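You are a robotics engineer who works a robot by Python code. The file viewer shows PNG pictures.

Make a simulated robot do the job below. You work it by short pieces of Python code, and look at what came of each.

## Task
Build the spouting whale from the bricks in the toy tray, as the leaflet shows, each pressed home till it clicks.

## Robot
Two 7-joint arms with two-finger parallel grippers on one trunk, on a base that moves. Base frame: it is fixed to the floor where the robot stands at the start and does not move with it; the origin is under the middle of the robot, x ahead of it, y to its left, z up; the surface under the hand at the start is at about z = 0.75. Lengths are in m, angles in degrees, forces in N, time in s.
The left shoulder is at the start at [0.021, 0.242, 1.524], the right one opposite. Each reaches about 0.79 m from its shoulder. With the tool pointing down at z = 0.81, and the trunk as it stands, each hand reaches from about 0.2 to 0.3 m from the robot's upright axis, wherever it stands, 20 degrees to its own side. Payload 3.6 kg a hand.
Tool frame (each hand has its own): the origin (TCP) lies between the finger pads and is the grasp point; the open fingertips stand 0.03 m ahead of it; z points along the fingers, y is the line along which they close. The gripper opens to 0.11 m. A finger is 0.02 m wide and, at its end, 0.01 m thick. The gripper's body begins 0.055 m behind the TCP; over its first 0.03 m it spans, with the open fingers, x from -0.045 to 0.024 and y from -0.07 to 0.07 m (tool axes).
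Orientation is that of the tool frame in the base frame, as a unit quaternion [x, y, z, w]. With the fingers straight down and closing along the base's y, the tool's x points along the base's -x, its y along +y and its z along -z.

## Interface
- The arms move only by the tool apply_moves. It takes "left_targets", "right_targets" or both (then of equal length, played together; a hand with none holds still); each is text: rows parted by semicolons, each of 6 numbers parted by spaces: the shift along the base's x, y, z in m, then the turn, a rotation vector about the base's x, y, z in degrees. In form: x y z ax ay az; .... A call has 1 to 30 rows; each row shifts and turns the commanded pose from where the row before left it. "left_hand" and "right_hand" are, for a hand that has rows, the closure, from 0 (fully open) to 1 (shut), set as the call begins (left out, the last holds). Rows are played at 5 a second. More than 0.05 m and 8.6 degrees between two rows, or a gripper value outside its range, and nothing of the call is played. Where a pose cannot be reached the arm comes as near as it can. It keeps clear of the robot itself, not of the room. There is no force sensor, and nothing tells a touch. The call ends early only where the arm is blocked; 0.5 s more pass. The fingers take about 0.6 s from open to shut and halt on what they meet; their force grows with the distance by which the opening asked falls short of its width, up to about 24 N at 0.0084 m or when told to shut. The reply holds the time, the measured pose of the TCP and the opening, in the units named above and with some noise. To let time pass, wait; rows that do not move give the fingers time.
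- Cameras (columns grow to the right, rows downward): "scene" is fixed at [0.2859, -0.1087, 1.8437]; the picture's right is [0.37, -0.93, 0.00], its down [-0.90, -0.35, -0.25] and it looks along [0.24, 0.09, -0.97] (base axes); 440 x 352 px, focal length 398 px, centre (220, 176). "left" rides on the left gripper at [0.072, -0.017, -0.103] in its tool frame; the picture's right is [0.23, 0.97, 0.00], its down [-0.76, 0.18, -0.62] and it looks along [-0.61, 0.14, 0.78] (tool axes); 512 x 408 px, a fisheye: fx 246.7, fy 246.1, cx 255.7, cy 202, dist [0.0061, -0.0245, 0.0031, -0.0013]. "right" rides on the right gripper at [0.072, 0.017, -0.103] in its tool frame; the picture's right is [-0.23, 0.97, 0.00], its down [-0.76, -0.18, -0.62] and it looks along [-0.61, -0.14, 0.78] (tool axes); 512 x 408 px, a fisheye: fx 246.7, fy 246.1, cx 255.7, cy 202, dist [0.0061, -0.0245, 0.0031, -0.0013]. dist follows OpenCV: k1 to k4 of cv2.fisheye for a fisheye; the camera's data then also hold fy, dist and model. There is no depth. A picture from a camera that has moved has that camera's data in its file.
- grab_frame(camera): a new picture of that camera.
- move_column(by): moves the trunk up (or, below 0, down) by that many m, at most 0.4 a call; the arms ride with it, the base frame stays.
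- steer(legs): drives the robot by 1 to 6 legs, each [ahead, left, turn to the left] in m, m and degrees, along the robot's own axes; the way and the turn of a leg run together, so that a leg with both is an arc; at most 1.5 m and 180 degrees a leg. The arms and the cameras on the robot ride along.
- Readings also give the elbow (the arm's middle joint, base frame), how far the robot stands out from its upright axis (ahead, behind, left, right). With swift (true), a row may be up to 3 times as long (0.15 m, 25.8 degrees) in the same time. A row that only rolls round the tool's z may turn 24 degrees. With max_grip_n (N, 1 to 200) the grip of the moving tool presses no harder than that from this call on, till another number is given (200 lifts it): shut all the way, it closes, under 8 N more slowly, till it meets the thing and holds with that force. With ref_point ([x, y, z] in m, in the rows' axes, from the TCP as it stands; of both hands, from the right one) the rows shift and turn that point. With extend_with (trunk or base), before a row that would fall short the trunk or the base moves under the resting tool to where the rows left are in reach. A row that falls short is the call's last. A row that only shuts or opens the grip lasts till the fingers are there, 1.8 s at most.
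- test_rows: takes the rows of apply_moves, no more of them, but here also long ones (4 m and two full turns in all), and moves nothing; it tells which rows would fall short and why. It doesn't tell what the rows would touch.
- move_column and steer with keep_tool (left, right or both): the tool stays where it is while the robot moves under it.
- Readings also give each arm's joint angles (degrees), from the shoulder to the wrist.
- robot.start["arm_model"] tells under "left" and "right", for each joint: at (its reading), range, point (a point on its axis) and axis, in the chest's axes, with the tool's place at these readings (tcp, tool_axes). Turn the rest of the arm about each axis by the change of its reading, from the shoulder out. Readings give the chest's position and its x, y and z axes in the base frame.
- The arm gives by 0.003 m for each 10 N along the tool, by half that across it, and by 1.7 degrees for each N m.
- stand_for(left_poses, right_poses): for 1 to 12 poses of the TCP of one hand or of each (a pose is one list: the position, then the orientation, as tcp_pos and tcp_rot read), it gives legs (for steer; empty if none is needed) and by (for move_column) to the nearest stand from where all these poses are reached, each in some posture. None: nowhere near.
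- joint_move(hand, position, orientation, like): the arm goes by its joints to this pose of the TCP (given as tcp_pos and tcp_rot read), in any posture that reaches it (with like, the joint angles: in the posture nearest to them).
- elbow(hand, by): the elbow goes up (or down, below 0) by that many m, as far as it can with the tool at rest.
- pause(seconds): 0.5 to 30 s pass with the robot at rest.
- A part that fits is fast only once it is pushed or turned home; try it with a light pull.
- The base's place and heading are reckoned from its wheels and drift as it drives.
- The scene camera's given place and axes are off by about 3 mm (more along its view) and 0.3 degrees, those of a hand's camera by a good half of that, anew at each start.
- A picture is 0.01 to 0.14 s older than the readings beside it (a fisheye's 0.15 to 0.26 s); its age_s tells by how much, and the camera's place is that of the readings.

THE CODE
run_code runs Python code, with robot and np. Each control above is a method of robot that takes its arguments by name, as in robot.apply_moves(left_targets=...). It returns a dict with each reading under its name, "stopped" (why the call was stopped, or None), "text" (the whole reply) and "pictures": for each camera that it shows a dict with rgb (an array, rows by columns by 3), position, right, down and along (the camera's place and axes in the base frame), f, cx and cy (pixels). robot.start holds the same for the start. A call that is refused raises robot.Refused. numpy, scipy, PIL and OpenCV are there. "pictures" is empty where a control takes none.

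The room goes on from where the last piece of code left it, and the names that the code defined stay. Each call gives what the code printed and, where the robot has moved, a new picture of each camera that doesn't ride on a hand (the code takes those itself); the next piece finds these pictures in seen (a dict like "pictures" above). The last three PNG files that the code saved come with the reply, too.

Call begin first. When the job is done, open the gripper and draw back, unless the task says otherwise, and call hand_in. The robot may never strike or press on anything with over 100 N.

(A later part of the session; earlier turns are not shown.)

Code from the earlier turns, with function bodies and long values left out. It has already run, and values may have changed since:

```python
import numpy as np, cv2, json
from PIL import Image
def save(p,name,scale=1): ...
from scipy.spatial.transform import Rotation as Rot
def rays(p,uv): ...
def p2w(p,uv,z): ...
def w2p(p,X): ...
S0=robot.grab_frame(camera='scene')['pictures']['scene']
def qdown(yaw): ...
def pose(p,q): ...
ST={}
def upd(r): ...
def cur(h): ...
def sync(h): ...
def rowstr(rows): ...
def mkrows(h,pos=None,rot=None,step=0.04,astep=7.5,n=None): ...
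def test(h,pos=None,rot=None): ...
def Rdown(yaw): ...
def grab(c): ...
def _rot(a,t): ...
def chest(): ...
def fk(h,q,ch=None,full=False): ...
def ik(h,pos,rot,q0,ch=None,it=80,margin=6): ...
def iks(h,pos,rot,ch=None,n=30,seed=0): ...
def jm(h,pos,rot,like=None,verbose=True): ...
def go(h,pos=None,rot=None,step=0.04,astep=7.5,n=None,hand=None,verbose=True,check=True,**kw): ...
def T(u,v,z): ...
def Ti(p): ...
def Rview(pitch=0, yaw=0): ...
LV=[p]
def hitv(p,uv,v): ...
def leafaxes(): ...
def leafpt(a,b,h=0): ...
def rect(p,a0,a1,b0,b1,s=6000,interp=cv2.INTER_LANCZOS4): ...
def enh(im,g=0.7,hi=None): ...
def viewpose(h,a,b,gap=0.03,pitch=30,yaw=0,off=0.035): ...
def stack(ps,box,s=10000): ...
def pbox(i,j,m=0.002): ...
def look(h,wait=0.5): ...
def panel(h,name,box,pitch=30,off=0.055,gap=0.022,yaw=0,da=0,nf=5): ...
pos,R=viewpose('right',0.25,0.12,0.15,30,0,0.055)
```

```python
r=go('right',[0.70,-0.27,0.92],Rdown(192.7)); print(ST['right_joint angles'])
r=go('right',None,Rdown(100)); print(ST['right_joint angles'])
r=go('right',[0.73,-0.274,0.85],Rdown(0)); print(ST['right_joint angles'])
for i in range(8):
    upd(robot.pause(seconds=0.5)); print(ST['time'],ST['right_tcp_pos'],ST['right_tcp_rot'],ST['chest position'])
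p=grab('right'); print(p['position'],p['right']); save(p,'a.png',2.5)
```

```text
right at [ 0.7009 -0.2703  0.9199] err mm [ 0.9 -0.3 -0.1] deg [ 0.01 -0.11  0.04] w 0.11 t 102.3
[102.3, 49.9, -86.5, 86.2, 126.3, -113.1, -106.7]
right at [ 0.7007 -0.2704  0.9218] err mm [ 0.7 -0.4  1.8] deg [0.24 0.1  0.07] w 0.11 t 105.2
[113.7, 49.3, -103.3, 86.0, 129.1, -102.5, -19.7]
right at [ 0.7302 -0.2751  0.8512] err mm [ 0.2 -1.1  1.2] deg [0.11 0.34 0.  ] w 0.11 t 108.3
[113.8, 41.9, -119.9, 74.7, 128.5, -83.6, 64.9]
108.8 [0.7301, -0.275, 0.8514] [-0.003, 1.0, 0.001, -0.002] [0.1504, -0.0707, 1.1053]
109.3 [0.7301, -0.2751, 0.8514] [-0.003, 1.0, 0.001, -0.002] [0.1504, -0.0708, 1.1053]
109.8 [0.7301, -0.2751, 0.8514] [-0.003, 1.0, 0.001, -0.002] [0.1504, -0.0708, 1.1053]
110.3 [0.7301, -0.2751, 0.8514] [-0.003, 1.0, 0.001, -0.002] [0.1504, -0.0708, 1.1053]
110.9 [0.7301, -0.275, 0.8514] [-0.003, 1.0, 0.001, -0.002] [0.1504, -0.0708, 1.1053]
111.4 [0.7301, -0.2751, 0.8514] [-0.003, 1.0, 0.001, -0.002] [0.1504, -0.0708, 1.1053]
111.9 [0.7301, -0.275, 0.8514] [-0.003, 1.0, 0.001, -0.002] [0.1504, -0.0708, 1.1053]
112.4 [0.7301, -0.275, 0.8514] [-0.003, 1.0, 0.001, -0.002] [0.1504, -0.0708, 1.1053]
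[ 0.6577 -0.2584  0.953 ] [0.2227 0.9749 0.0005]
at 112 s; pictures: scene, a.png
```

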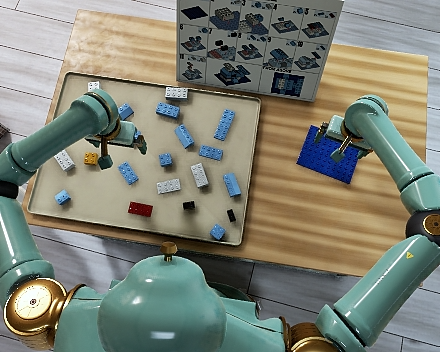

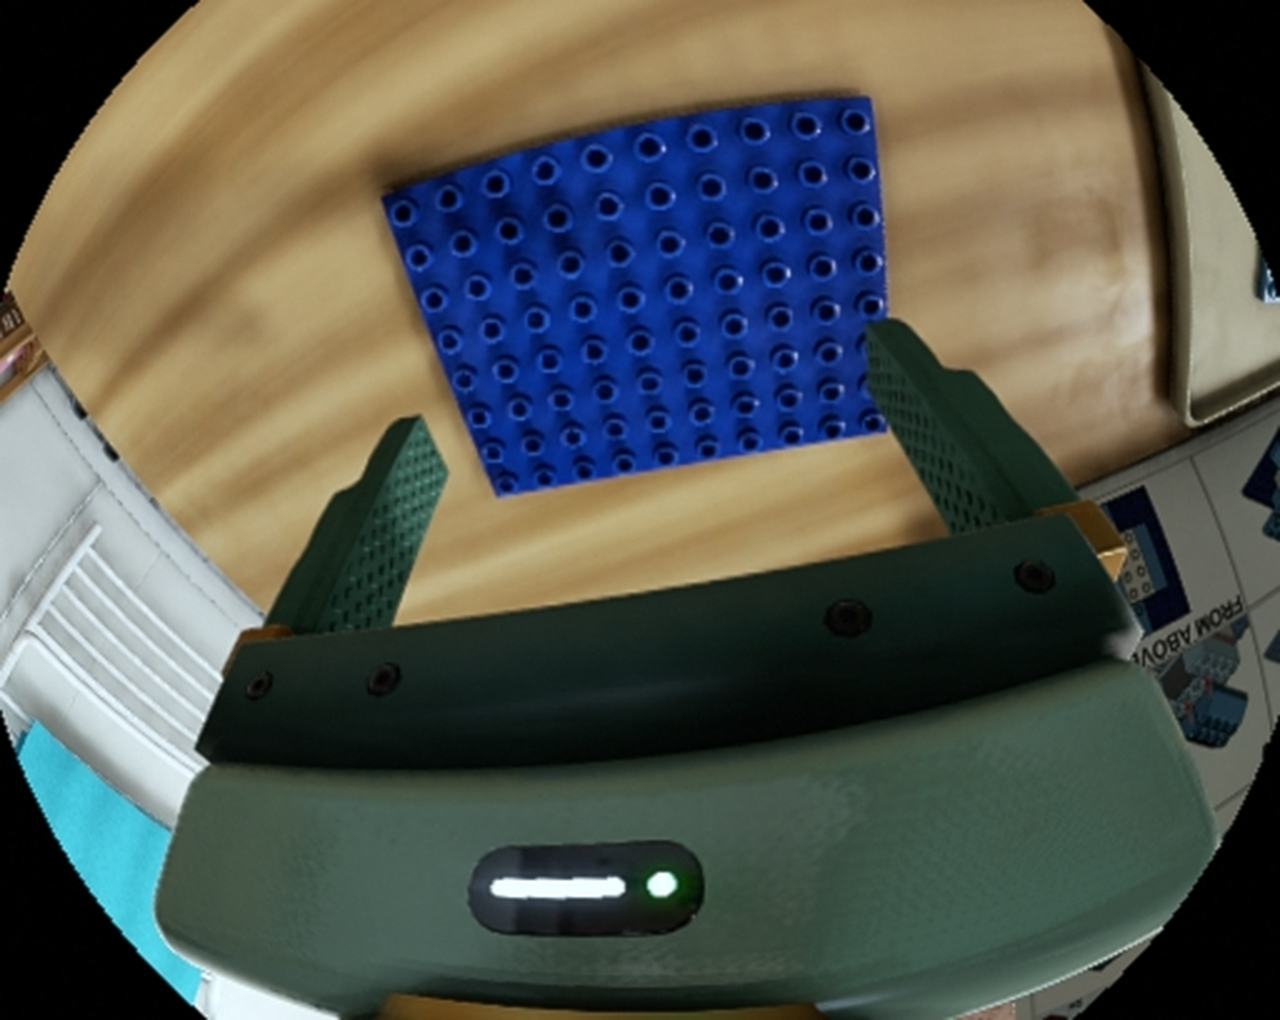

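```python
def shot(h,wait=0.5):
    p=dict(look(h,wait)); p['tcp']=cur(h); p['w']=ST[h+'_width']; p['q']=list(ST[h+'_joint angles']); p['h']=h
    return p
PC=np.array([0.73,-0.274,0])
CAL=[]
for yaw,dx,dy,z in [(0,0,0,0.85),(0,0.02,0.0,0.81),(0,0.0,0.03,0.80),(0,0.02,-0.03,0.80),(0,0,0,0.92),(-40,0.01,0,0.82),(45,0.01,0,0.82),(90,0,0,0.85),(90,0.02,0.02,0.80),(90,0.0,-0.02,0.80),(90,0,0,0.91),(135,0.01,0,0.82),(180,0.01,0,0.85),(180,0.02,0.0,0.80),(225,0.01,0,0.82)]:
    R=Rdown(yaw); pos=PC+Rot.from_euler('z',yaw,degrees=True).apply([dx,dy,0])+[0,0,z]
    go('right',pos,R); CAL.append(shot('right'))
go('right',PC+[0,0,0.85],Rdown(110)); go('right',PC+[0,0,0.85],Rdown(0))
def mosaic(ims,nc):
    h=max(i.shape[0] for i in ims); w=max(i.shape[1] for i in ims); nr=-(-len(ims)//nc)
    M=np.zeros((nr*h,nc*w,3),np.uint8)
    for k,i in enumerate(ims): M[k//nc*h:k//nc*h+i.shape[0],k%nc*w:k%nc*w+i.shape[1]]=i
    return M
Image.fromarray(mosaic([p['rgb'][:270] for p in CAL],3)).save('a.png')
```

```text
right at [ 0.7301 -0.275   0.8514] err mm [ 0.1 -1.   1.4] deg [0.11 0.23 0.34] w 0.11 t 112.6
right at [ 0.7504 -0.2753  0.8107] err mm [ 0.4 -1.3  0.7] deg [0.11 0.23 0.34] w 0.11 t 114.0
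right at [ 0.7281 -0.2456  0.8024] err mm [-1.9 -1.6  2.4] deg [0.   0.11 0.34] w 0.11 t 115.2
right at [ 0.7489 -0.3056  0.8023] err mm [-1.1 -1.6  2.3] deg [0.11 0.23 0.34] w 0.11 t 116.6
right at [ 0.7275 -0.2736  0.9216] err mm [-2.5  0.4  1.6] deg [0.11 0.11 0.34] w 0.11 t 118.4
right at [ 0.7355 -0.2793  0.8193] err mm [-2.2  1.1 -0.7] deg [-0.15 -0.07 -0.13] w 0.11 t 120.5
right at [ 0.7357 -0.2672  0.8207] err mm [-1.4 -0.3  0.7] deg [ 0.06  0.15 -0.08] w 0.11 t 123.7
right at [ 0.7282 -0.2754  0.8501] err mm [-1.8 -1.4  0.1] deg [-0.08  0.08  0.16] w 0.11 t 125.7
right at [ 0.7092 -0.2546  0.8007] err mm [-0.8 -0.6  0.7] deg [-0.16  0.16  0.08] w 0.11 t 127.0
right at [ 0.7476 -0.2758  0.8011] err mm [-2.4 -1.8  1.1] deg [-0.08  0.24  0.  ] w 0.11 t 128.4
right at [ 0.728  -0.2727  0.9103] err mm [-2.   1.3  0.3] deg [-0.08  0.08  0.  ] w 0.11 t 129.9
right at [ 0.7212 -0.2685  0.8207] err mm [-1.7 -1.6  0.7] deg [-0.06  0.15  0.23] w 0.11 t 132.2
right at [ 0.7199 -0.2756  0.85  ] err mm [-0.1 -1.6  0. ] deg [-0.11  0.11  0.34] w 0.11 t 134.4
right at [ 0.7097 -0.2746  0.8009] err mm [-0.3 -0.6  0.9] deg [-0.11  0.11  0.11] w 0.11 t 135.6
right at [ 0.7235 -0.282   0.8193] err mm [ 0.6 -0.9 -0.7] deg [-0.   -0.   -0.08] w 0.11 t 138.1
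right at [ 0.7282 -0.2768  0.8505] err mm [-1.8 -2.8  0.5] deg [ 0.07  0.09 -0.21] w 0.11 t 142.2
right at [ 0.7283 -0.2748  0.8495] err mm [-1.7 -0.8 -0.5] deg [ 0.11  0.23 -0.34] w 0.11 t 145.6
at 146 s; pictures: scene, a.png
```

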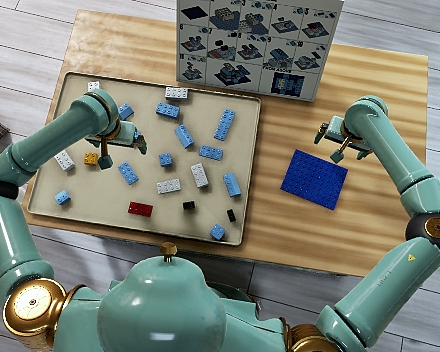

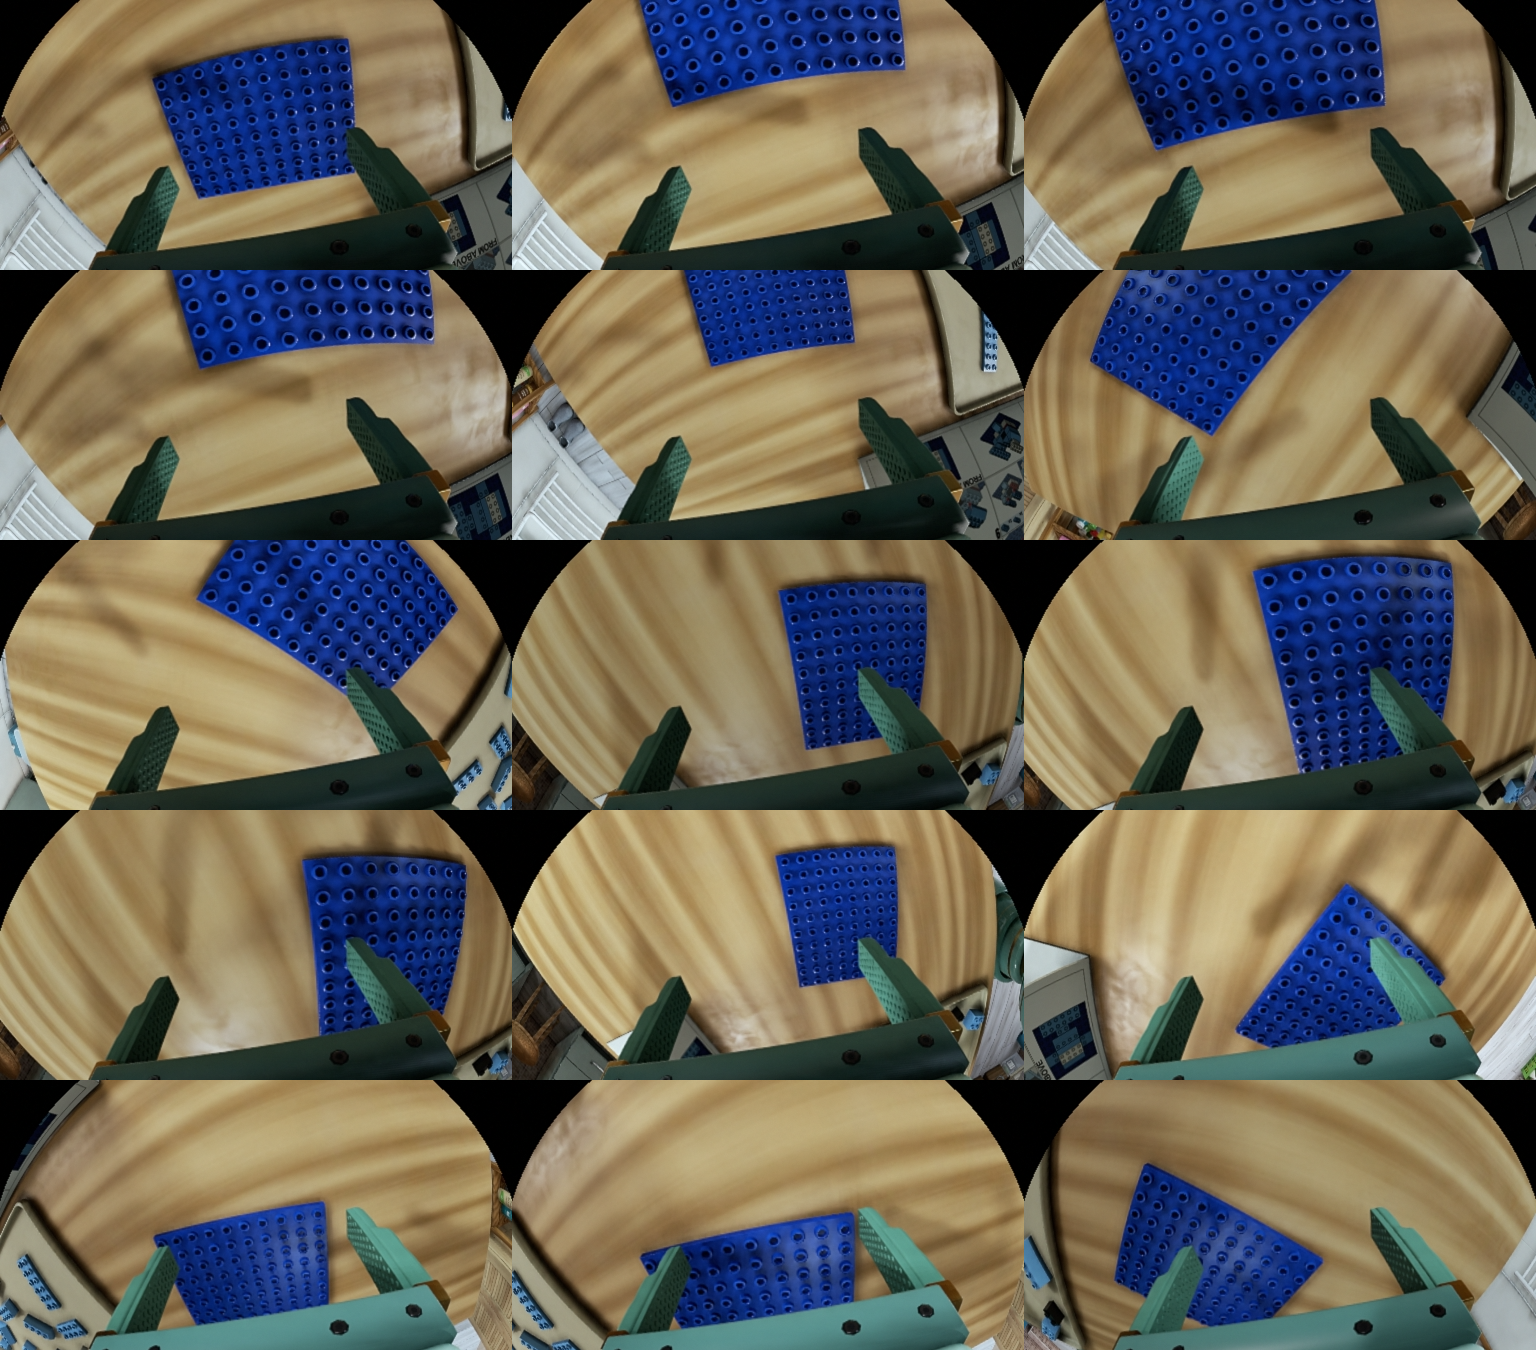

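```python
def ortho(p,c,size,z,s=4000,yaw=0,interp=cv2.INTER_CUBIC):
    # image: up = +x(local), left = +y(local)
    nx,ny=int(size[0]*s),int(size[1]*s)
    Yl,Xl=np.meshgrid(size[1]/2-np.arange(ny)/s,size[0]/2-np.arange(nx)/s)
    cs,sn=np.cos(np.radians(yaw)),np.sin(np.radians(yaw))
    P=np.stack([c[0]+cs*Xl-sn*Yl,c[1]+sn*Xl+cs*Yl,np.full_like(Xl,z)],-1)
    uv=w2p(p,P).astype(np.float32)
    return cv2.remap(p['rgb'],uv[...,0],uv[...,1],interp)
ims=[ortho(p,[0.69,-0.25],(0.26,0.28),0.757,1400) for p in CAL[:12]]
Image.fromarray(mosaic(ims,4)).save('a.png')
S1=grab('scene')
Image.fromarray(np.hstack([ortho(S,[0.69,-0.25],(0.3,0.3),0.755,2000) for S in (S0,S1)])).save('b.png')
```

```text
at 146 s; pictures: a.png, b.png
```

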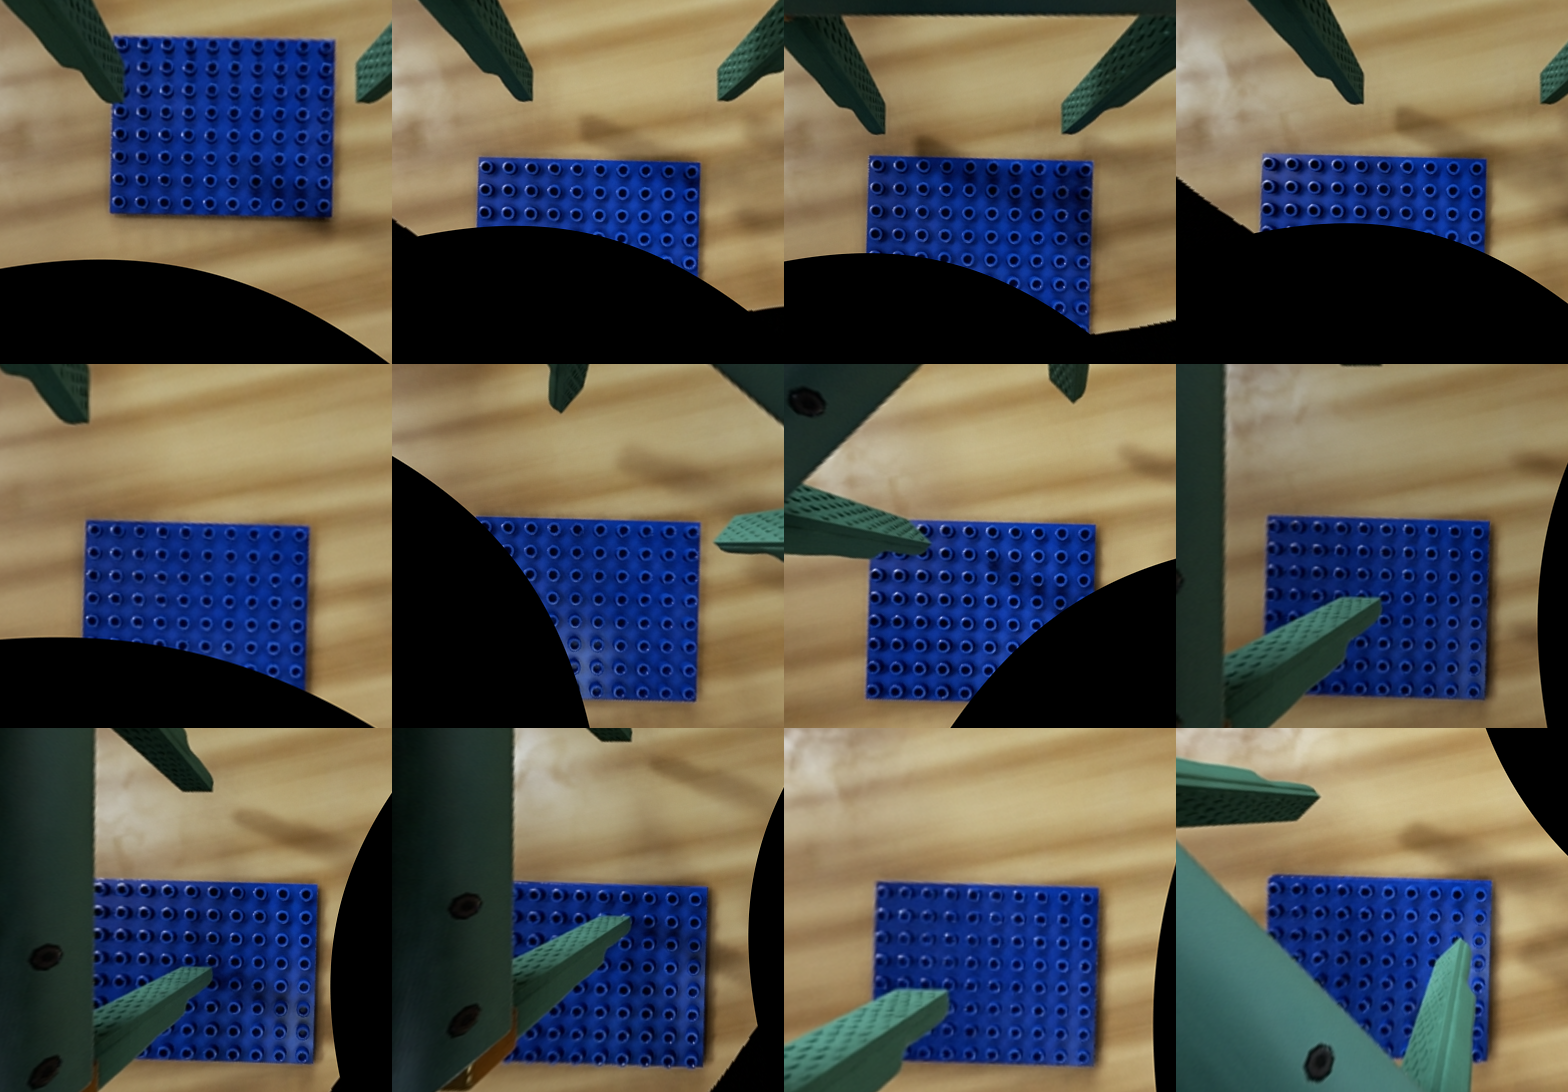

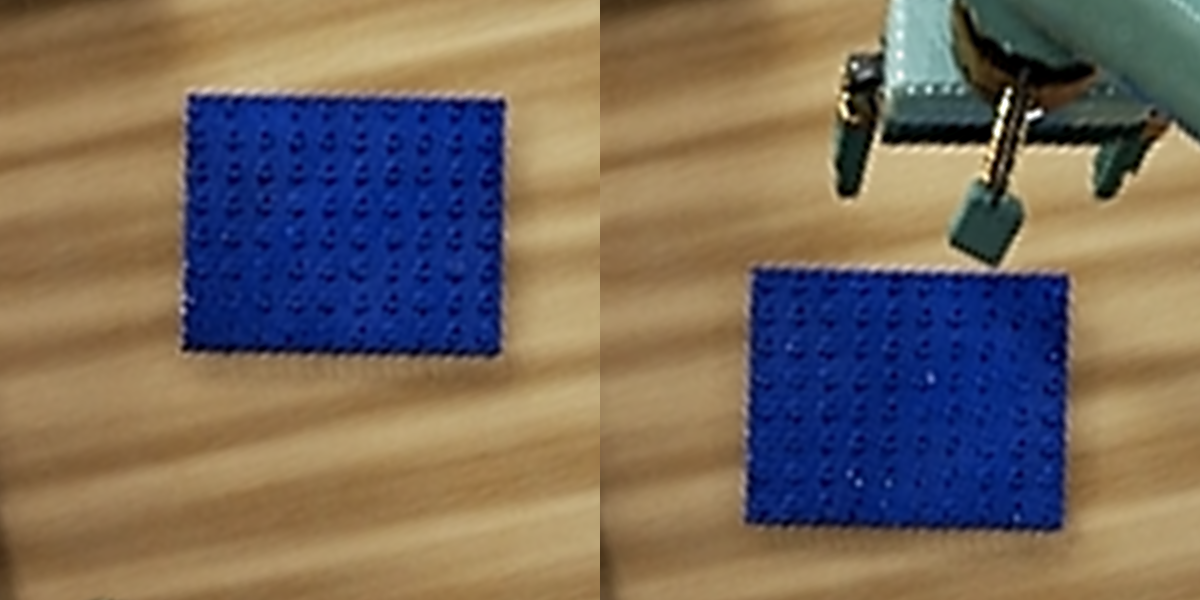

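```python
PC=np.array([0.642,-0.251,0])
CAL0=CAL; CAL=list(CAL[1:])
for yaw,dx,dy,z in [(0,0,0,0.85),(0,-0.01,0.0,0.81),(0,0.0,0.03,0.805),(0,-0.02,-0.03,0.805),(-40,0.0,0,0.82),(45,0.0,0,0.82),(90,0,0,0.85),(90,-0.02,0.01,0.805),(90,0.01,-0.01,0.805),(135,0.0,0,0.82),(180,0.0,0,0.85),(180,-0.01,0.0,0.805),(225,0.0,0,0.82)]:
    R=Rdown(yaw); pos=PC+Rot.from_euler('z',yaw,degrees=True).apply([dx,dy,0])+[0,0,z]
    go('right',pos,R); CAL.append(shot('right'))
go('right',PC+[0,0,0.85],Rdown(110)); go('right',PC+[0,0,0.85],Rdown(0))
Image.fromarray(enh(ortho(CAL[15],PC,(0.15,0.18),0.759,7000),0.7,220)).save('a.png')
Image.fromarray(enh(ortho(CAL[21],PC,(0.15,0.18),0.759,7000),0.7,220)).save('b.png')
```

```text
right at [ 0.6416 -0.2518  0.8529] err mm [-0.4 -0.8  2.9] deg [ 0.23 -0.11  0.  ] w 0.11 t 146.7
right at [ 0.6295 -0.2528  0.8114] err mm [-2.5 -1.8  1.4] deg [0.23 0.23 0.  ] w 0.11 t 147.9
right at [ 0.6387 -0.2232  0.8075] err mm [-3.3 -2.2  2.5] deg [ 0.11  0.23 -0.11] w 0.11 t 149.1
right at [ 0.6199 -0.283   0.8065] err mm [-2.1 -2.   1.5] deg [0.23 0.11 0.  ] w 0.11 t 150.4
right at [ 0.6409 -0.2524  0.8203] err mm [-1.1 -1.4  0.3] deg [ 0.15  0.07 -0.24] w 0.11 t 152.4
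right at [ 0.6412 -0.2521  0.8207] err mm [-0.8 -1.1  0.7] deg [0.11 0.04 0.03] w 0.11 t 155.7
right at [ 0.6414 -0.2537  0.8506] err mm [-0.6 -2.7  0.6] deg [0.08 0.24 0.24] w 0.11 t 157.7
right at [ 0.6304 -0.2708  0.8055] err mm [-1.6  0.2  0.5] deg [0.08 0.24 0.16] w 0.11 t 159.0
right at [ 0.6508 -0.2412  0.8071] err mm [-1.2 -0.2  2.1] deg [-0.08  0.4   0.08] w 0.11 t 160.2
right at [ 0.6396 -0.2515  0.8214] err mm [-2.4 -0.5  1.4] deg [ 0.26  0.02 -0.03] w 0.11 t 162.4
right at [ 0.6401 -0.2519  0.8495] err mm [-1.9 -0.9 -0.5] deg [0.   0.34 0.  ] w 0.11 t 164.8
right at [ 0.65   -0.2522  0.8064] err mm [-2.  -1.2  1.4] deg [ 0.    0.34 -0.11] w 0.11 t 166.1
right at [ 0.6413 -0.2526  0.8206] err mm [-0.7 -1.6  0.6] deg [ 0.04 -0.11  0.39] w 0.11 t 168.3
right at [ 0.6412 -0.2528  0.8514] err mm [-0.8 -1.8  1.4] deg [-0.   -0.    0.04] w 0.11 t 172.3
right at [ 0.6413 -0.2516  0.8499] err mm [-0.7 -0.6 -0.1] deg [ 0.11  0.23 -0.23] w 0.11 t 175.7
at 176 s; pictures: scene, a.png, b.png
```

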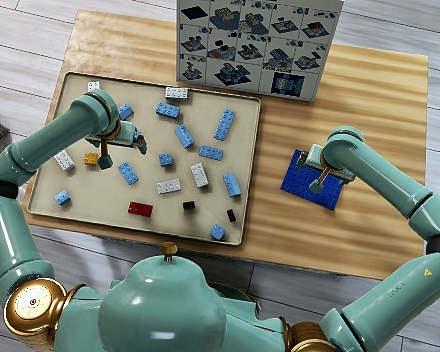

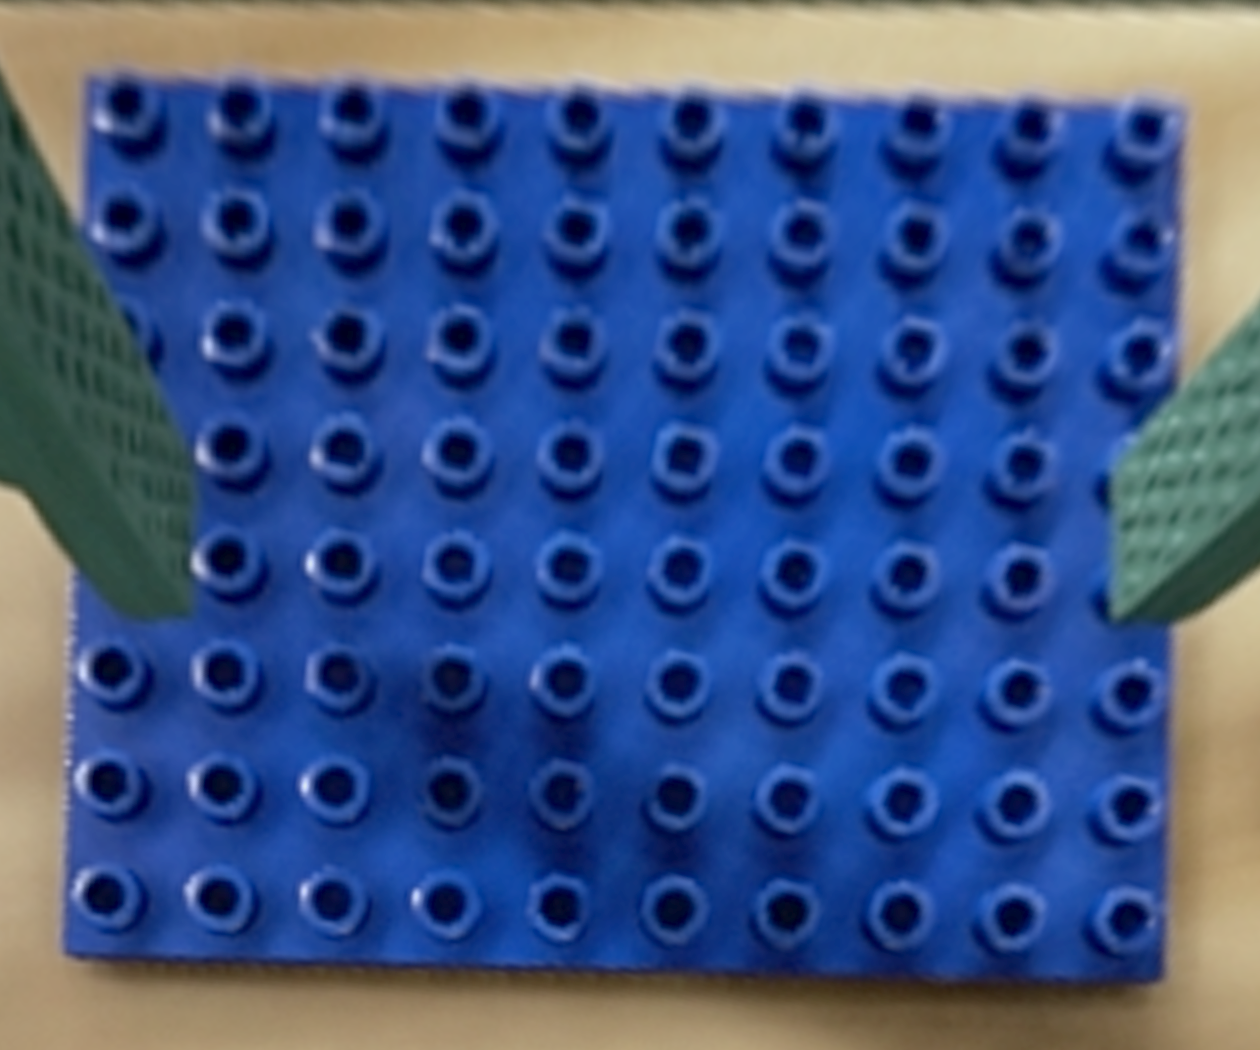

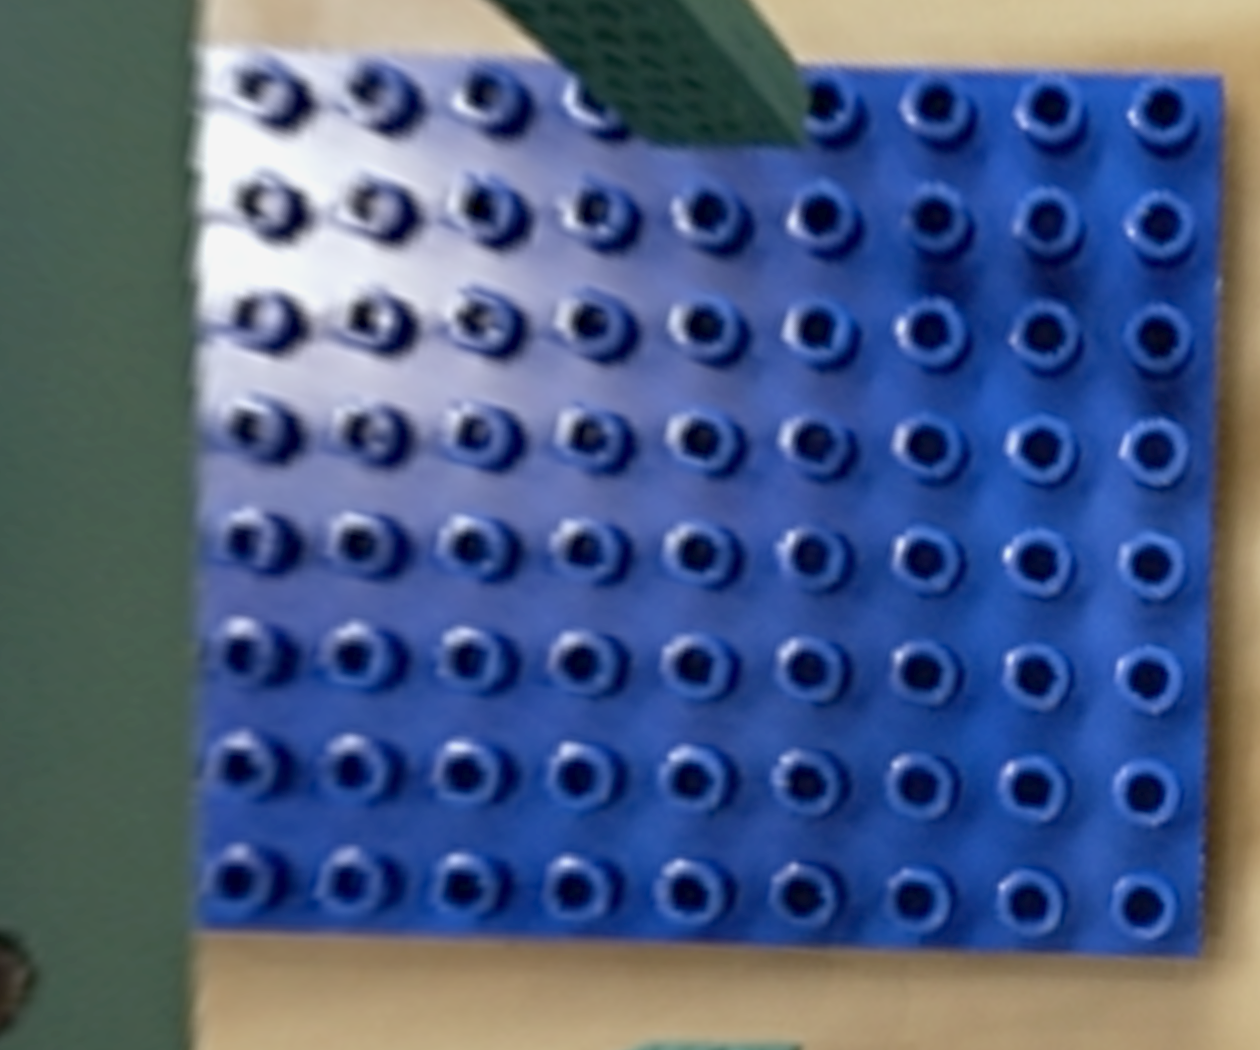

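```python
from scipy.optimize import least_squares
from scipy import ndimage as ndi
def Rz(a): 
    c,s=np.cos(np.radians(a)),np.sin(np.radians(a)); return np.array([[c,-s,0],[s,c,0],[0,0,1.]])
def holes(p,c,size,z,s=5000,thr=0.12,ch=2):
    im=ortho(p,c,size,z,s).astype(np.float32)
    valid=cv2.erode((im.sum(2)>0).astype(np.uint8),np.ones((41,41),np.uint8))>0
    g=np.log(np.maximum(im[...,ch] if ch is not None else im.mean(2),0)+25)
    r=np.hypot(*np.mgrid[-30:31,-30:31])/s*1000
    kin=np.clip((2.6-r)/0.6+0.5,0,1); kout=np.clip((4.3-r)/0.6+0.5,0,1)-kin
    k=(kout/kout.sum()-kin/kin.sum()).astype(np.float32)
    d=cv2.filter2D(g,-1,k)
    mx=(d==ndi.maximum_filter(d,int(0.009*s)))&(d>thr)&valid
    out=[]
    for y,x in zip(*np.nonzero(mx)):
        if y<1 or x<1 or y>=d.shape[0]-1 or x>=d.shape[1]-1: continue
        dx=(d[y,x-1]-d[y,x+1])/2/(d[y,x-1]-2*d[y,x]+d[y,x+1]-1e-9); dy=(d[y-1,x]-d[y+1,x])/2/(d[y-1,x]-2*d[y,x]+d[y+1,x]-1e-9)
        out.append([c[0]+size[0]/2-(y+dy)/s,c[1]+size[1]/2-(x+dx)/s,z,d[y,x]])
    return np.array(out).reshape(-1,4)
G=np.array([[i-3.5,j-4.5,0] for i in range(8) for j in range(10)],float)
def corr(p,d):
    R=np.stack([p['right'],p['down'],p['along']],1); R=Rot.from_matrix(R).as_matrix()
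    q=dict(p); q['position']=np.asarray(p['position'])+R@d[:3]; R2=R@Rot.from_rotvec(d[3:6]).as_matrix()
    q['right'],q['down'],q['along']=R2.T
    if len(d)>6:
        q['f']=p['f']*(1+d[6]); q['fy']=p['fy']*(1+d[6]); q['cx']=p['cx']+d[7]*100; q['cy']=p['cy']+d[8]*100
    return q
def gridw(x): return (G*x[4])@(Rz(np.degrees(x[3]))@Rot.from_rotvec([x[5],x[6],0]).as_matrix()).T+x[:3]
xp=np.array([0.643,-0.251,0.759,np.radians(-1.3),0.016,0,0]); dl=np.zeros(9)
for rnd in range(2):
    OBS=[]
    for p in CAL:
        q=corr(p,dl); hs=holes(q,xp,(0.14,0.17),xp[2],thr=0.3); W=gridw(xp)
        D=np.linalg.norm(hs[:,None,:2]-W[None,:,:2],axis=2); j=D.argmin(1); ok=D.min(1)<(0.005 if rnd==0 else 0.0015)
        OBS.append((w2p(q,hs[ok,:3]),j[ok]))
    def res(x,intr):
        W=gridw(x[:7]); d=np.r_[x[7:13],x[13:16]*intr]
        return np.concatenate([(w2p(corr(p,d),W[j])-uv).ravel() for p,(uv,j) in zip(CAL,OBS)]+[x[13:16]*1e-3])
    for intr in (1,0):
        s=least_squares(res,np.r_[xp,dl],args=(intr,),loss='soft_l1',f_scale=0.4,x_scale=0.001)
        print(intr,'plate',s.x[:3],np.degrees(s.x[[3,5,6]]),s.x[4]*1000,'cam mm',s.x[7:10]*1000,np.degrees(s.x[10:13]),s.x[13:]*100,'med',np.median(np.abs(s.fun)),len(s.fun))
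    xp=s.x[:7]; dl=np.r_[s.x[7:13],0,0,0]
W=gridw(xp)
for p,(uv,j) in zip(CAL,OBS):
    e=(p2w(corr(p,dl),uv,xp[2])-W[j])*1000; print(len(j),np.round(np.median(e,0)[:2],2),np.round(e.std(0)[:2],2),np.round(p['tcp'][0],3))
```

```text
1 plate [ 0.6465 -0.2512  0.8976] [-0.9135 -0.1177  0.4261] 16.047294711925353 cam mm [  -1.01     88.0156 -105.8205] [-0.1968  1.2042 -0.2887] [0.2892 3.7302 1.7056] med 0.49379780422083286 2875
0 plate [ 0.6465 -0.2512  0.9029] [-0.8631 -0.1122  0.4359] 16.054835969593594 cam mm [  -1.2005   90.9714 -109.4856] [ 0.0966  0.3953 -0.4373] [0. 0. 0.] med 0.4943086878238887 2875
1 plate [ 0.6469 -0.2512  0.9959] [-0.945  -0.2038  0.1156] 15.996858824857418 cam mm [  -1.0745  149.5001 -182.468 ] [-0.4922  0.9874 -0.2919] [0.5215 2.675  3.3711] med 0.44262387914267265 2877
0 plate [ 0.6469 -0.2513  0.9968] [-0.9064 -0.1489  0.1434] 16.01310551269797 cam mm [  -1.1353  149.3894 -182.3002] [ 0.1038  0.3865 -0.4032] [0. 0. 0.] med 0.4410293406888428 2877
34 [-0.3  -0.01] [0.2  0.28] [ 0.75  -0.275  0.811]
50 [0.33 0.34] [0.07 0.28] [ 0.728 -0.246  0.802]
31 [ 1.36 -0.65] [0.07 0.26] [ 0.749 -0.305  0.802]
56 [-0.34  0.04] [0.08 0.1 ] [ 0.728 -0.274  0.921]
53 [-0.37 -0.34] [0.27 0.2 ] [ 0.735 -0.279  0.819]
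25 [-0.1   1.27] [0.16 0.2 ] [ 0.736 -0.267  0.821]
39 [1.24 0.99] [0.11 0.2 ] [ 0.729 -0.275  0.85 ]
numpy/_core/fromnumeric.py:3860: RuntimeWarning: Mean of empty slice.
  return _methods._mean(a, axis=axis, dtype=dtype,
numpy/_core/_methods.py:136: RuntimeWarning: invalid value encountered in divide
  ret = um.true_divide(
numpy/_core/_methods.py:222: RuntimeWarning: Degrees of freedom <= 0 for slice
  ret = _var(a, axis=axis, dtype=dtype, out=out, ddof=ddof,
numpy/_core/_methods.py:180: RuntimeWarning: invalid value encountered in divide
  arrmean = um.true_divide(arrmean, div, out=arrmean,
numpy/_core/_methods.py:211: RuntimeWarning: invalid value encountered in divide
  ret = um.true_divide(
0 [nan nan] [nan nan] [ 0.709 -0.255  0.801]
41 [-0.89  0.02] [0.21 0.13] [ 0.748 -0.276  0.801]
63 [-0.71  0.49] [0.13 0.13] [ 0.729 -0.274  0.909]
50 [ 0.8  -0.31] [0.18 0.18] [ 0.721 -0.268  0.821]
27 [-0.42  1.28] [0.16 0.17] [ 0.72  -0.276  0.85 ]
44 [-0.41 -0.24] [0.24 0.25] [ 0.71  -0.275  0.801]
51 [ 0.07 -0.57] [0.17 0.24] [ 0.724 -0.282  0.819]
80 [-0.05 -0.4 ] [0.18 0.13] [ 0.642 -0.252  0.853]
75 [-0.19 -0.33] [0.21 0.12] [ 0.63  -0.253  0.812]
73 [1.14 0.21] [0.14 0.11] [ 0.638 -0.223  0.807]
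65 [0.06 0.37] [0.14 0.13] [ 0.62  -0.283  0.806]
78 [-0.56 -0.16] [0.22 0.21] [ 0.641 -0.252  0.82 ]
79 [-0.19 -0.25] [0.11 0.17] [ 0.641 -0.252  0.821]
76 [-0.42  0.81] [0.21 0.18] [ 0.641 -0.254  0.85 ]
70 [ 0.99 -0.23] [0.11 0.15] [ 0.63  -0.271  0.806]
80 [-0.47 -1.02] [0.11 0.17] [ 0.651 -0.241  0.808]
66 [0.54 0.3 ] [0.14 0.09] [ 0.64  -0.252  0.821]
72 [ 0.07 -0.4 ] [0.11 0.19] [ 0.64  -0.253  0.85 ]
6 [ 1.58 -0.21] [0.07 0.08] [ 0.65  -0.252  0.807]
53 [0.42 0.31] [0.12 0.15] [ 0.641 -0.252  0.82 ]
at 176 s; pictures: none, as the robot has not moved
```

```python
PITCH=0.016
xp=np.array([0.6469,-0.2512,0.759,np.radians(-0.9),PITCH,0,0]); dl=np.zeros(9); dl[3:6]=np.radians([0.1,0.39,-0.4]); dl[0]=-0.001
for rnd in range(2):
    OBS=[]
    for p in CAL:
        q=corr(p,dl); hs=holes(q,xp,(0.14,0.17),xp[2],thr=0.3); W=gridw(xp)
        D=np.linalg.norm(hs[:,None,:2]-W[None,:,:2],axis=2); j=D.argmin(1); ok=D.min(1)<0.005
        e=hs[:,:2]-W[j,:2]; ok&=np.linalg.norm(e-np.median(e[ok],0),axis=1)<(0.002 if rnd==0 else 0.0009)
        OBS.append((w2p(q,hs[ok,:3]),j[ok]))
    zc=np.array([0,-0.62,0.78])
    def res(x):
        W=gridw(x[:7]); d=x[7:13]
        return np.concatenate([(w2p(corr(p,d),W[j])-uv).ravel() for p,(uv,j) in zip(CAL,OBS)]+[[d[:3]@zc*1e5]])
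    s=least_squares(res,np.r_[xp,dl[:6]],loss='soft_l1',f_scale=1,x_scale=0.001)
    print('plate',s.x[:3],np.degrees(s.x[[3,5,6]]),s.x[4]*1000,'cam mm',s.x[7:10]*1000,np.degrees(s.x[10:13]),'med',np.median(np.abs(s.fun)),len(s.fun))
    xp=s.x[:7]; dl=np.r_[s.x[7:13],0,0,0]
W=gridw(xp)
def wcorr(p,d,about):
    q=dict(p); R=Rot.from_rotvec(d[3:6]).as_matrix()
    q['position']=about+R@(p['position']-about)+d[:3]
    for k in('right','down','along'): q[k]=R@p[k]
    return q
for p,(uv,j) in zip(CAL,OBS):
    q=corr(p,dl); tip=p['tcp'][0]+[0,0,-0.03]
    s=least_squares(lambda d:(w2p(wcorr(q,d,tip),W[j])-uv).ravel(),np.zeros(6),loss='soft_l1',f_scale=0.3,x_scale=0.001)
    print(len(j),np.round(s.x[:3]*1000,2),np.round(np.degrees(s.x[3:]),2),'rms %.2f'%np.sqrt(np.mean(s.fun**2)),np.round(p['tcp'][0],3))
```

```text
plate [ 0.6466 -0.2509  0.7605] [-1.081  -0.1039  0.0988] 16.053501656945215 cam mm [-0.8408  2.8269  2.2469] [ 0.2343  0.2243 -0.3023] med 0.6528922783746225 3295
plate [ 0.6465 -0.2509  0.7607] [-1.0765 -0.1477  0.1912] 16.05243579923455 cam mm [-0.7269  2.8215  2.2426] [ 0.2217  0.1935 -0.3326] med 0.6670441241508343 3337
34 [ 0.96 -0.21  0.91] [-0.21 -0.05 -0.09] rms 0.08 [ 0.75  -0.275  0.811]
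50 [ 0.11 -0.71 -1.06] [-0.22  0.06 -0.08] rms 0.13 [ 0.728 -0.246  0.802]
31 [-1.13  0.57 -0.38] [-0.23 -0.24 -0.07] rms 0.08 [ 0.749 -0.305  0.802]
56 [0.86 0.92 0.36] [-0.49 -0.1   0.02] rms 0.07 [ 0.728 -0.274  0.921]
52 [-0.43  0.51 -1.18] [-0.6  -0.01 -0.09] rms 0.09 [ 0.735 -0.279  0.819]
53 [ 0.01 -1.13 -1.01] [ 0.07 -0.25  0.  ] rms 0.06 [ 0.736 -0.267  0.821]
65 [-0.45 -1.31  0.77] [0.08 0.11 0.08] rms 0.11 [ 0.729 -0.275  0.85 ]
68 [-1.46  1.35 -0.47] [ 0.35  0.06 -0.  ] rms 0.12 [ 0.709 -0.255  0.801]
53 [ 1.16  0.14 -0.38] [0.36 0.06 0.07] rms 0.10 [ 0.748 -0.276  0.801]
63 [ 1.41 -0.23  0.4 ] [0.04 0.18 0.07] rms 0.09 [ 0.729 -0.274  0.909]
50 [ 0.03  0.28 -0.08] [0.04 0.33 0.12] rms 0.15 [ 0.721 -0.268  0.821]
30 [ 0.54 -0.4   0.41] [-0.45  0.18  0.23] rms 0.16 [ 0.72  -0.276  0.85 ]
44 [1.03 0.5  0.49] [-0.28  0.59 -0.01] rms 0.13 [ 0.71  -0.275  0.801]
51 [ 0.14  1.22 -0.87] [-0.48  0.42  0.04] rms 0.15 [ 0.724 -0.282  0.819]
80 [-0.24  0.67  0.51] [-0.09 -0.22 -0.01] rms 0.10 [ 0.642 -0.252  0.853]
75 [0.39 0.4  0.11] [-0.13 -0.35 -0.05] rms 0.11 [ 0.63  -0.253  0.812]
74 [-0.83  0.05 -0.09] [-0.08 -0.27  0.02] rms 0.12 [ 0.638 -0.223  0.807]
65 [-0.45 -0.28 -0.03] [-0.13 -0.26  0.02] rms 0.11 [ 0.62  -0.283  0.806]
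77 [ 0.63  0.12 -0.6 ] [-0.37 -0.1  -0.07] rms 0.11 [ 0.641 -0.252  0.82 ]
78 [-0.23  0.02  0.23] [ 0.29 -0.    0.11] rms 0.09 [ 0.641 -0.252  0.821]
79 [ 0.94 -1.08 -0.67] [0.03 0.42 0.07] rms 0.09 [ 0.641 -0.254  0.85 ]
70 [-0.33 -0.28  0.23] [0.21 0.35 0.1 ] rms 0.11 [ 0.63  -0.271  0.806]
80 [1.1  0.45 0.29] [0.17 0.33 0.03] rms 0.10 [ 0.651 -0.241  0.808]
77 [-0.76 -1.17  0.25] [-0.02  0.62  0.15] rms 0.10 [ 0.64  -0.252  0.821]
72 [ 1.4   0.94 -0.39] [-0.27  0.48 -0.  ] rms 0.12 [ 0.64  -0.253  0.85 ]
76 [-0.53  0.11 -0.09] [-0.29  0.49  0.05] rms 0.15 [ 0.65  -0.252  0.807]
65 [-0.58 -0.06  0.68] [-0.7   0.52  0.02] rms 0.14 [ 0.641 -0.252  0.82 ]
at 176 s; pictures: none, as the robot has not moved
```

```python
def camR(p): return Rot.from_matrix(np.stack([p['right'],p['down'],p['along']],1)).as_matrix()
# nominal mount from readings
Ms=[(p['tcp'][1].inv().as_matrix()@camR(p),p['tcp'][1].inv().apply(p['position']-p['tcp'][0])) for p in CAL+LV[:0]]
MR={'right':Rot.from_matrix([m[0] for m in Ms]).mean().as_matrix()}; Mt={'right':np.mean([m[1] for m in Ms],0)}
print(MR['right'].T,Mt['right'],np.std([m[1] for m in Ms],0))
def toolof(p,h='right'):
    R=camR(p)@MR[h].T; return p['position']-R@Mt[h],R
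# per-view true camera pose in a flat plate frame with 16 mm pitch
Wl=G*PITCH; PV=[]
for p,(uv,j) in zip(CAL,OBS):
    q=corr(p,dl); W=Wl@Rz(np.degrees(xp[3])).T+xp[:3]
    s=least_squares(lambda d:(w2p(wcorr(q,d,xp[:3]),W[j])-uv).ravel(),np.zeros(6),loss='soft_l1',f_scale=0.3,x_scale=0.001)
    PV.append(wcorr(q,s.x,xp[:3]))
def res2(x,raw=False):
    out=[]
    for p,v in zip(CAL,PV):
        v=wcorr(v,x[:6],xp[:3]); q=corr(p,x[6:12])
        dR=camR(v)@camR(q).T; t,Rt=toolof(p)
        dt=v['position']+dR@(t-q['position'])-t
        out.append(np.r_[dt*1000/0.7,np.degrees(Rot.from_matrix(dR).as_rotvec())/0.15])
    if raw: return np.array(out)*[.7,.7,.7,.15,.15,.15]
    return np.r_[np.ravel(out),x[6:9]@zc*1e5]
s=least_squares(res2,np.r_[np.zeros(6),dl[:6]],x_scale=0.001)
print(s.x[:3]*1000,np.degrees(s.x[3:6]),s.x[6:9]*1000,np.degrees(s.x[9:12]), 'tool-frame offset',MR['right']@s.x[6:9]*1000)
E=res2(s.x,True); print(np.round(E,2)); print(E.std(0))
DL={'right':s.x[6:12].copy()}; xp2=xp[:3]+s.x[:3]; print(xp2,np.degrees(xp[3]+s.x[5]))
FP=[]
for c in (0.4,0.7,1.0):
    go('right',None,None,n=5,hand=c); FP.append(shot('right'))
Image.fromarray(mosaic([cv2.resize(enh(p['rgb'][90:270,150:370],0.6,200),None,fx=3,fy=3,interpolation=cv2.INTER_CUBIC) for p in FP],2)).save('a.png')
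```

```text
[[-0.2275  0.9738  0.0004]
 [-0.7615 -0.1777 -0.6233]
 [-0.6069 -0.1421  0.782 ]] [ 0.0723  0.0168 -0.1033] [0.0012 0.001  0.001 ]
[ 0.1016 -0.004   0.985 ] [ 0.0853  0.0188 -0.0416] [-1.1104  2.1574  1.7148] [-0.1335  0.2823 -0.2445] tool-frame offset [-2.431  -1.7083 -0.0041]
[[ 0.99 -0.22  1.17 -0.03  0.15 -0.12]
 [ 0.32 -0.77 -0.72 -0.03  0.26 -0.1 ]
 [-1.19  0.7  -0.21 -0.04 -0.04 -0.1 ]
 [ 0.61  0.61  0.19 -0.3   0.1  -0.01]
 [-0.42  0.37 -1.   -0.17  0.13 -0.12]
 [-0.23 -1.03 -0.79  0.01 -0.19 -0.03]
 [-0.93 -1.23  0.85 -0.06 -0.11  0.05]
 [-1.74  1.44 -0.23  0.21 -0.16 -0.03]
 [ 0.74  0.27 -0.09  0.22 -0.16  0.04]
 [ 0.79 -0.38  0.29 -0.11 -0.03  0.05]
 [-0.52  0.3   0.09  0.03 -0.14  0.09]
 [-0.27 -0.58  0.44 -0.17 -0.36  0.21]
 [ 0.6   0.43  0.67 -0.01  0.04 -0.04]
 [-0.27  0.9  -0.74  0.04  0.01  0.01]
 [-0.04  0.43  0.41  0.1  -0.03 -0.04]
 [ 0.69  0.35  0.11  0.05 -0.15 -0.08]
 [-0.48 -0.11  0.06  0.11 -0.07 -0.01]
 [-0.08 -0.2  -0.18  0.06 -0.06 -0.01]
 [ 0.92 -0.17 -0.62  0.07  0.04 -0.1 ]
 [-0.01  0.03  0.22  0.22  0.06  0.09]
 [ 0.93 -0.98 -0.78 -0.11  0.21  0.04]
 [-0.23 -0.02  0.14  0.06  0.13  0.08]
 [ 1.15  0.61  0.41  0.02  0.11  0.  ]
 [-0.89 -1.11  0.21 -0.03  0.15  0.12]
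 [ 1.02  0.66 -0.5  -0.   -0.07 -0.03]
 [-0.8   0.01 -0.04 -0.02 -0.06  0.02]
 [-0.66 -0.33  0.64 -0.17  0.11 -0.01]]
[0.7615 0.6498 0.5368 0.1206 0.1392 0.0767]
[ 0.6466 -0.2509  0.7616] -1.1180947970954545
right at [ 0.6413 -0.2518  0.8508] err mm [-0.7 -0.8  0.8] deg [ 0.11  0.34 -0.11] w 0.0657 t 177.3
right at [ 0.6412 -0.2521  0.8506] err mm [-0.8 -1.1  0.6] deg [ 0.46 -0.11  0.  ] w 0.0327 t 179.4
right at [ 0.6418 -0.252   0.851 ] err mm [-0.2 -1.   1. ] deg [0.46 0.   0.  ] w 0.0 t 181.3
at 182 s; pictures: scene, a.png
```

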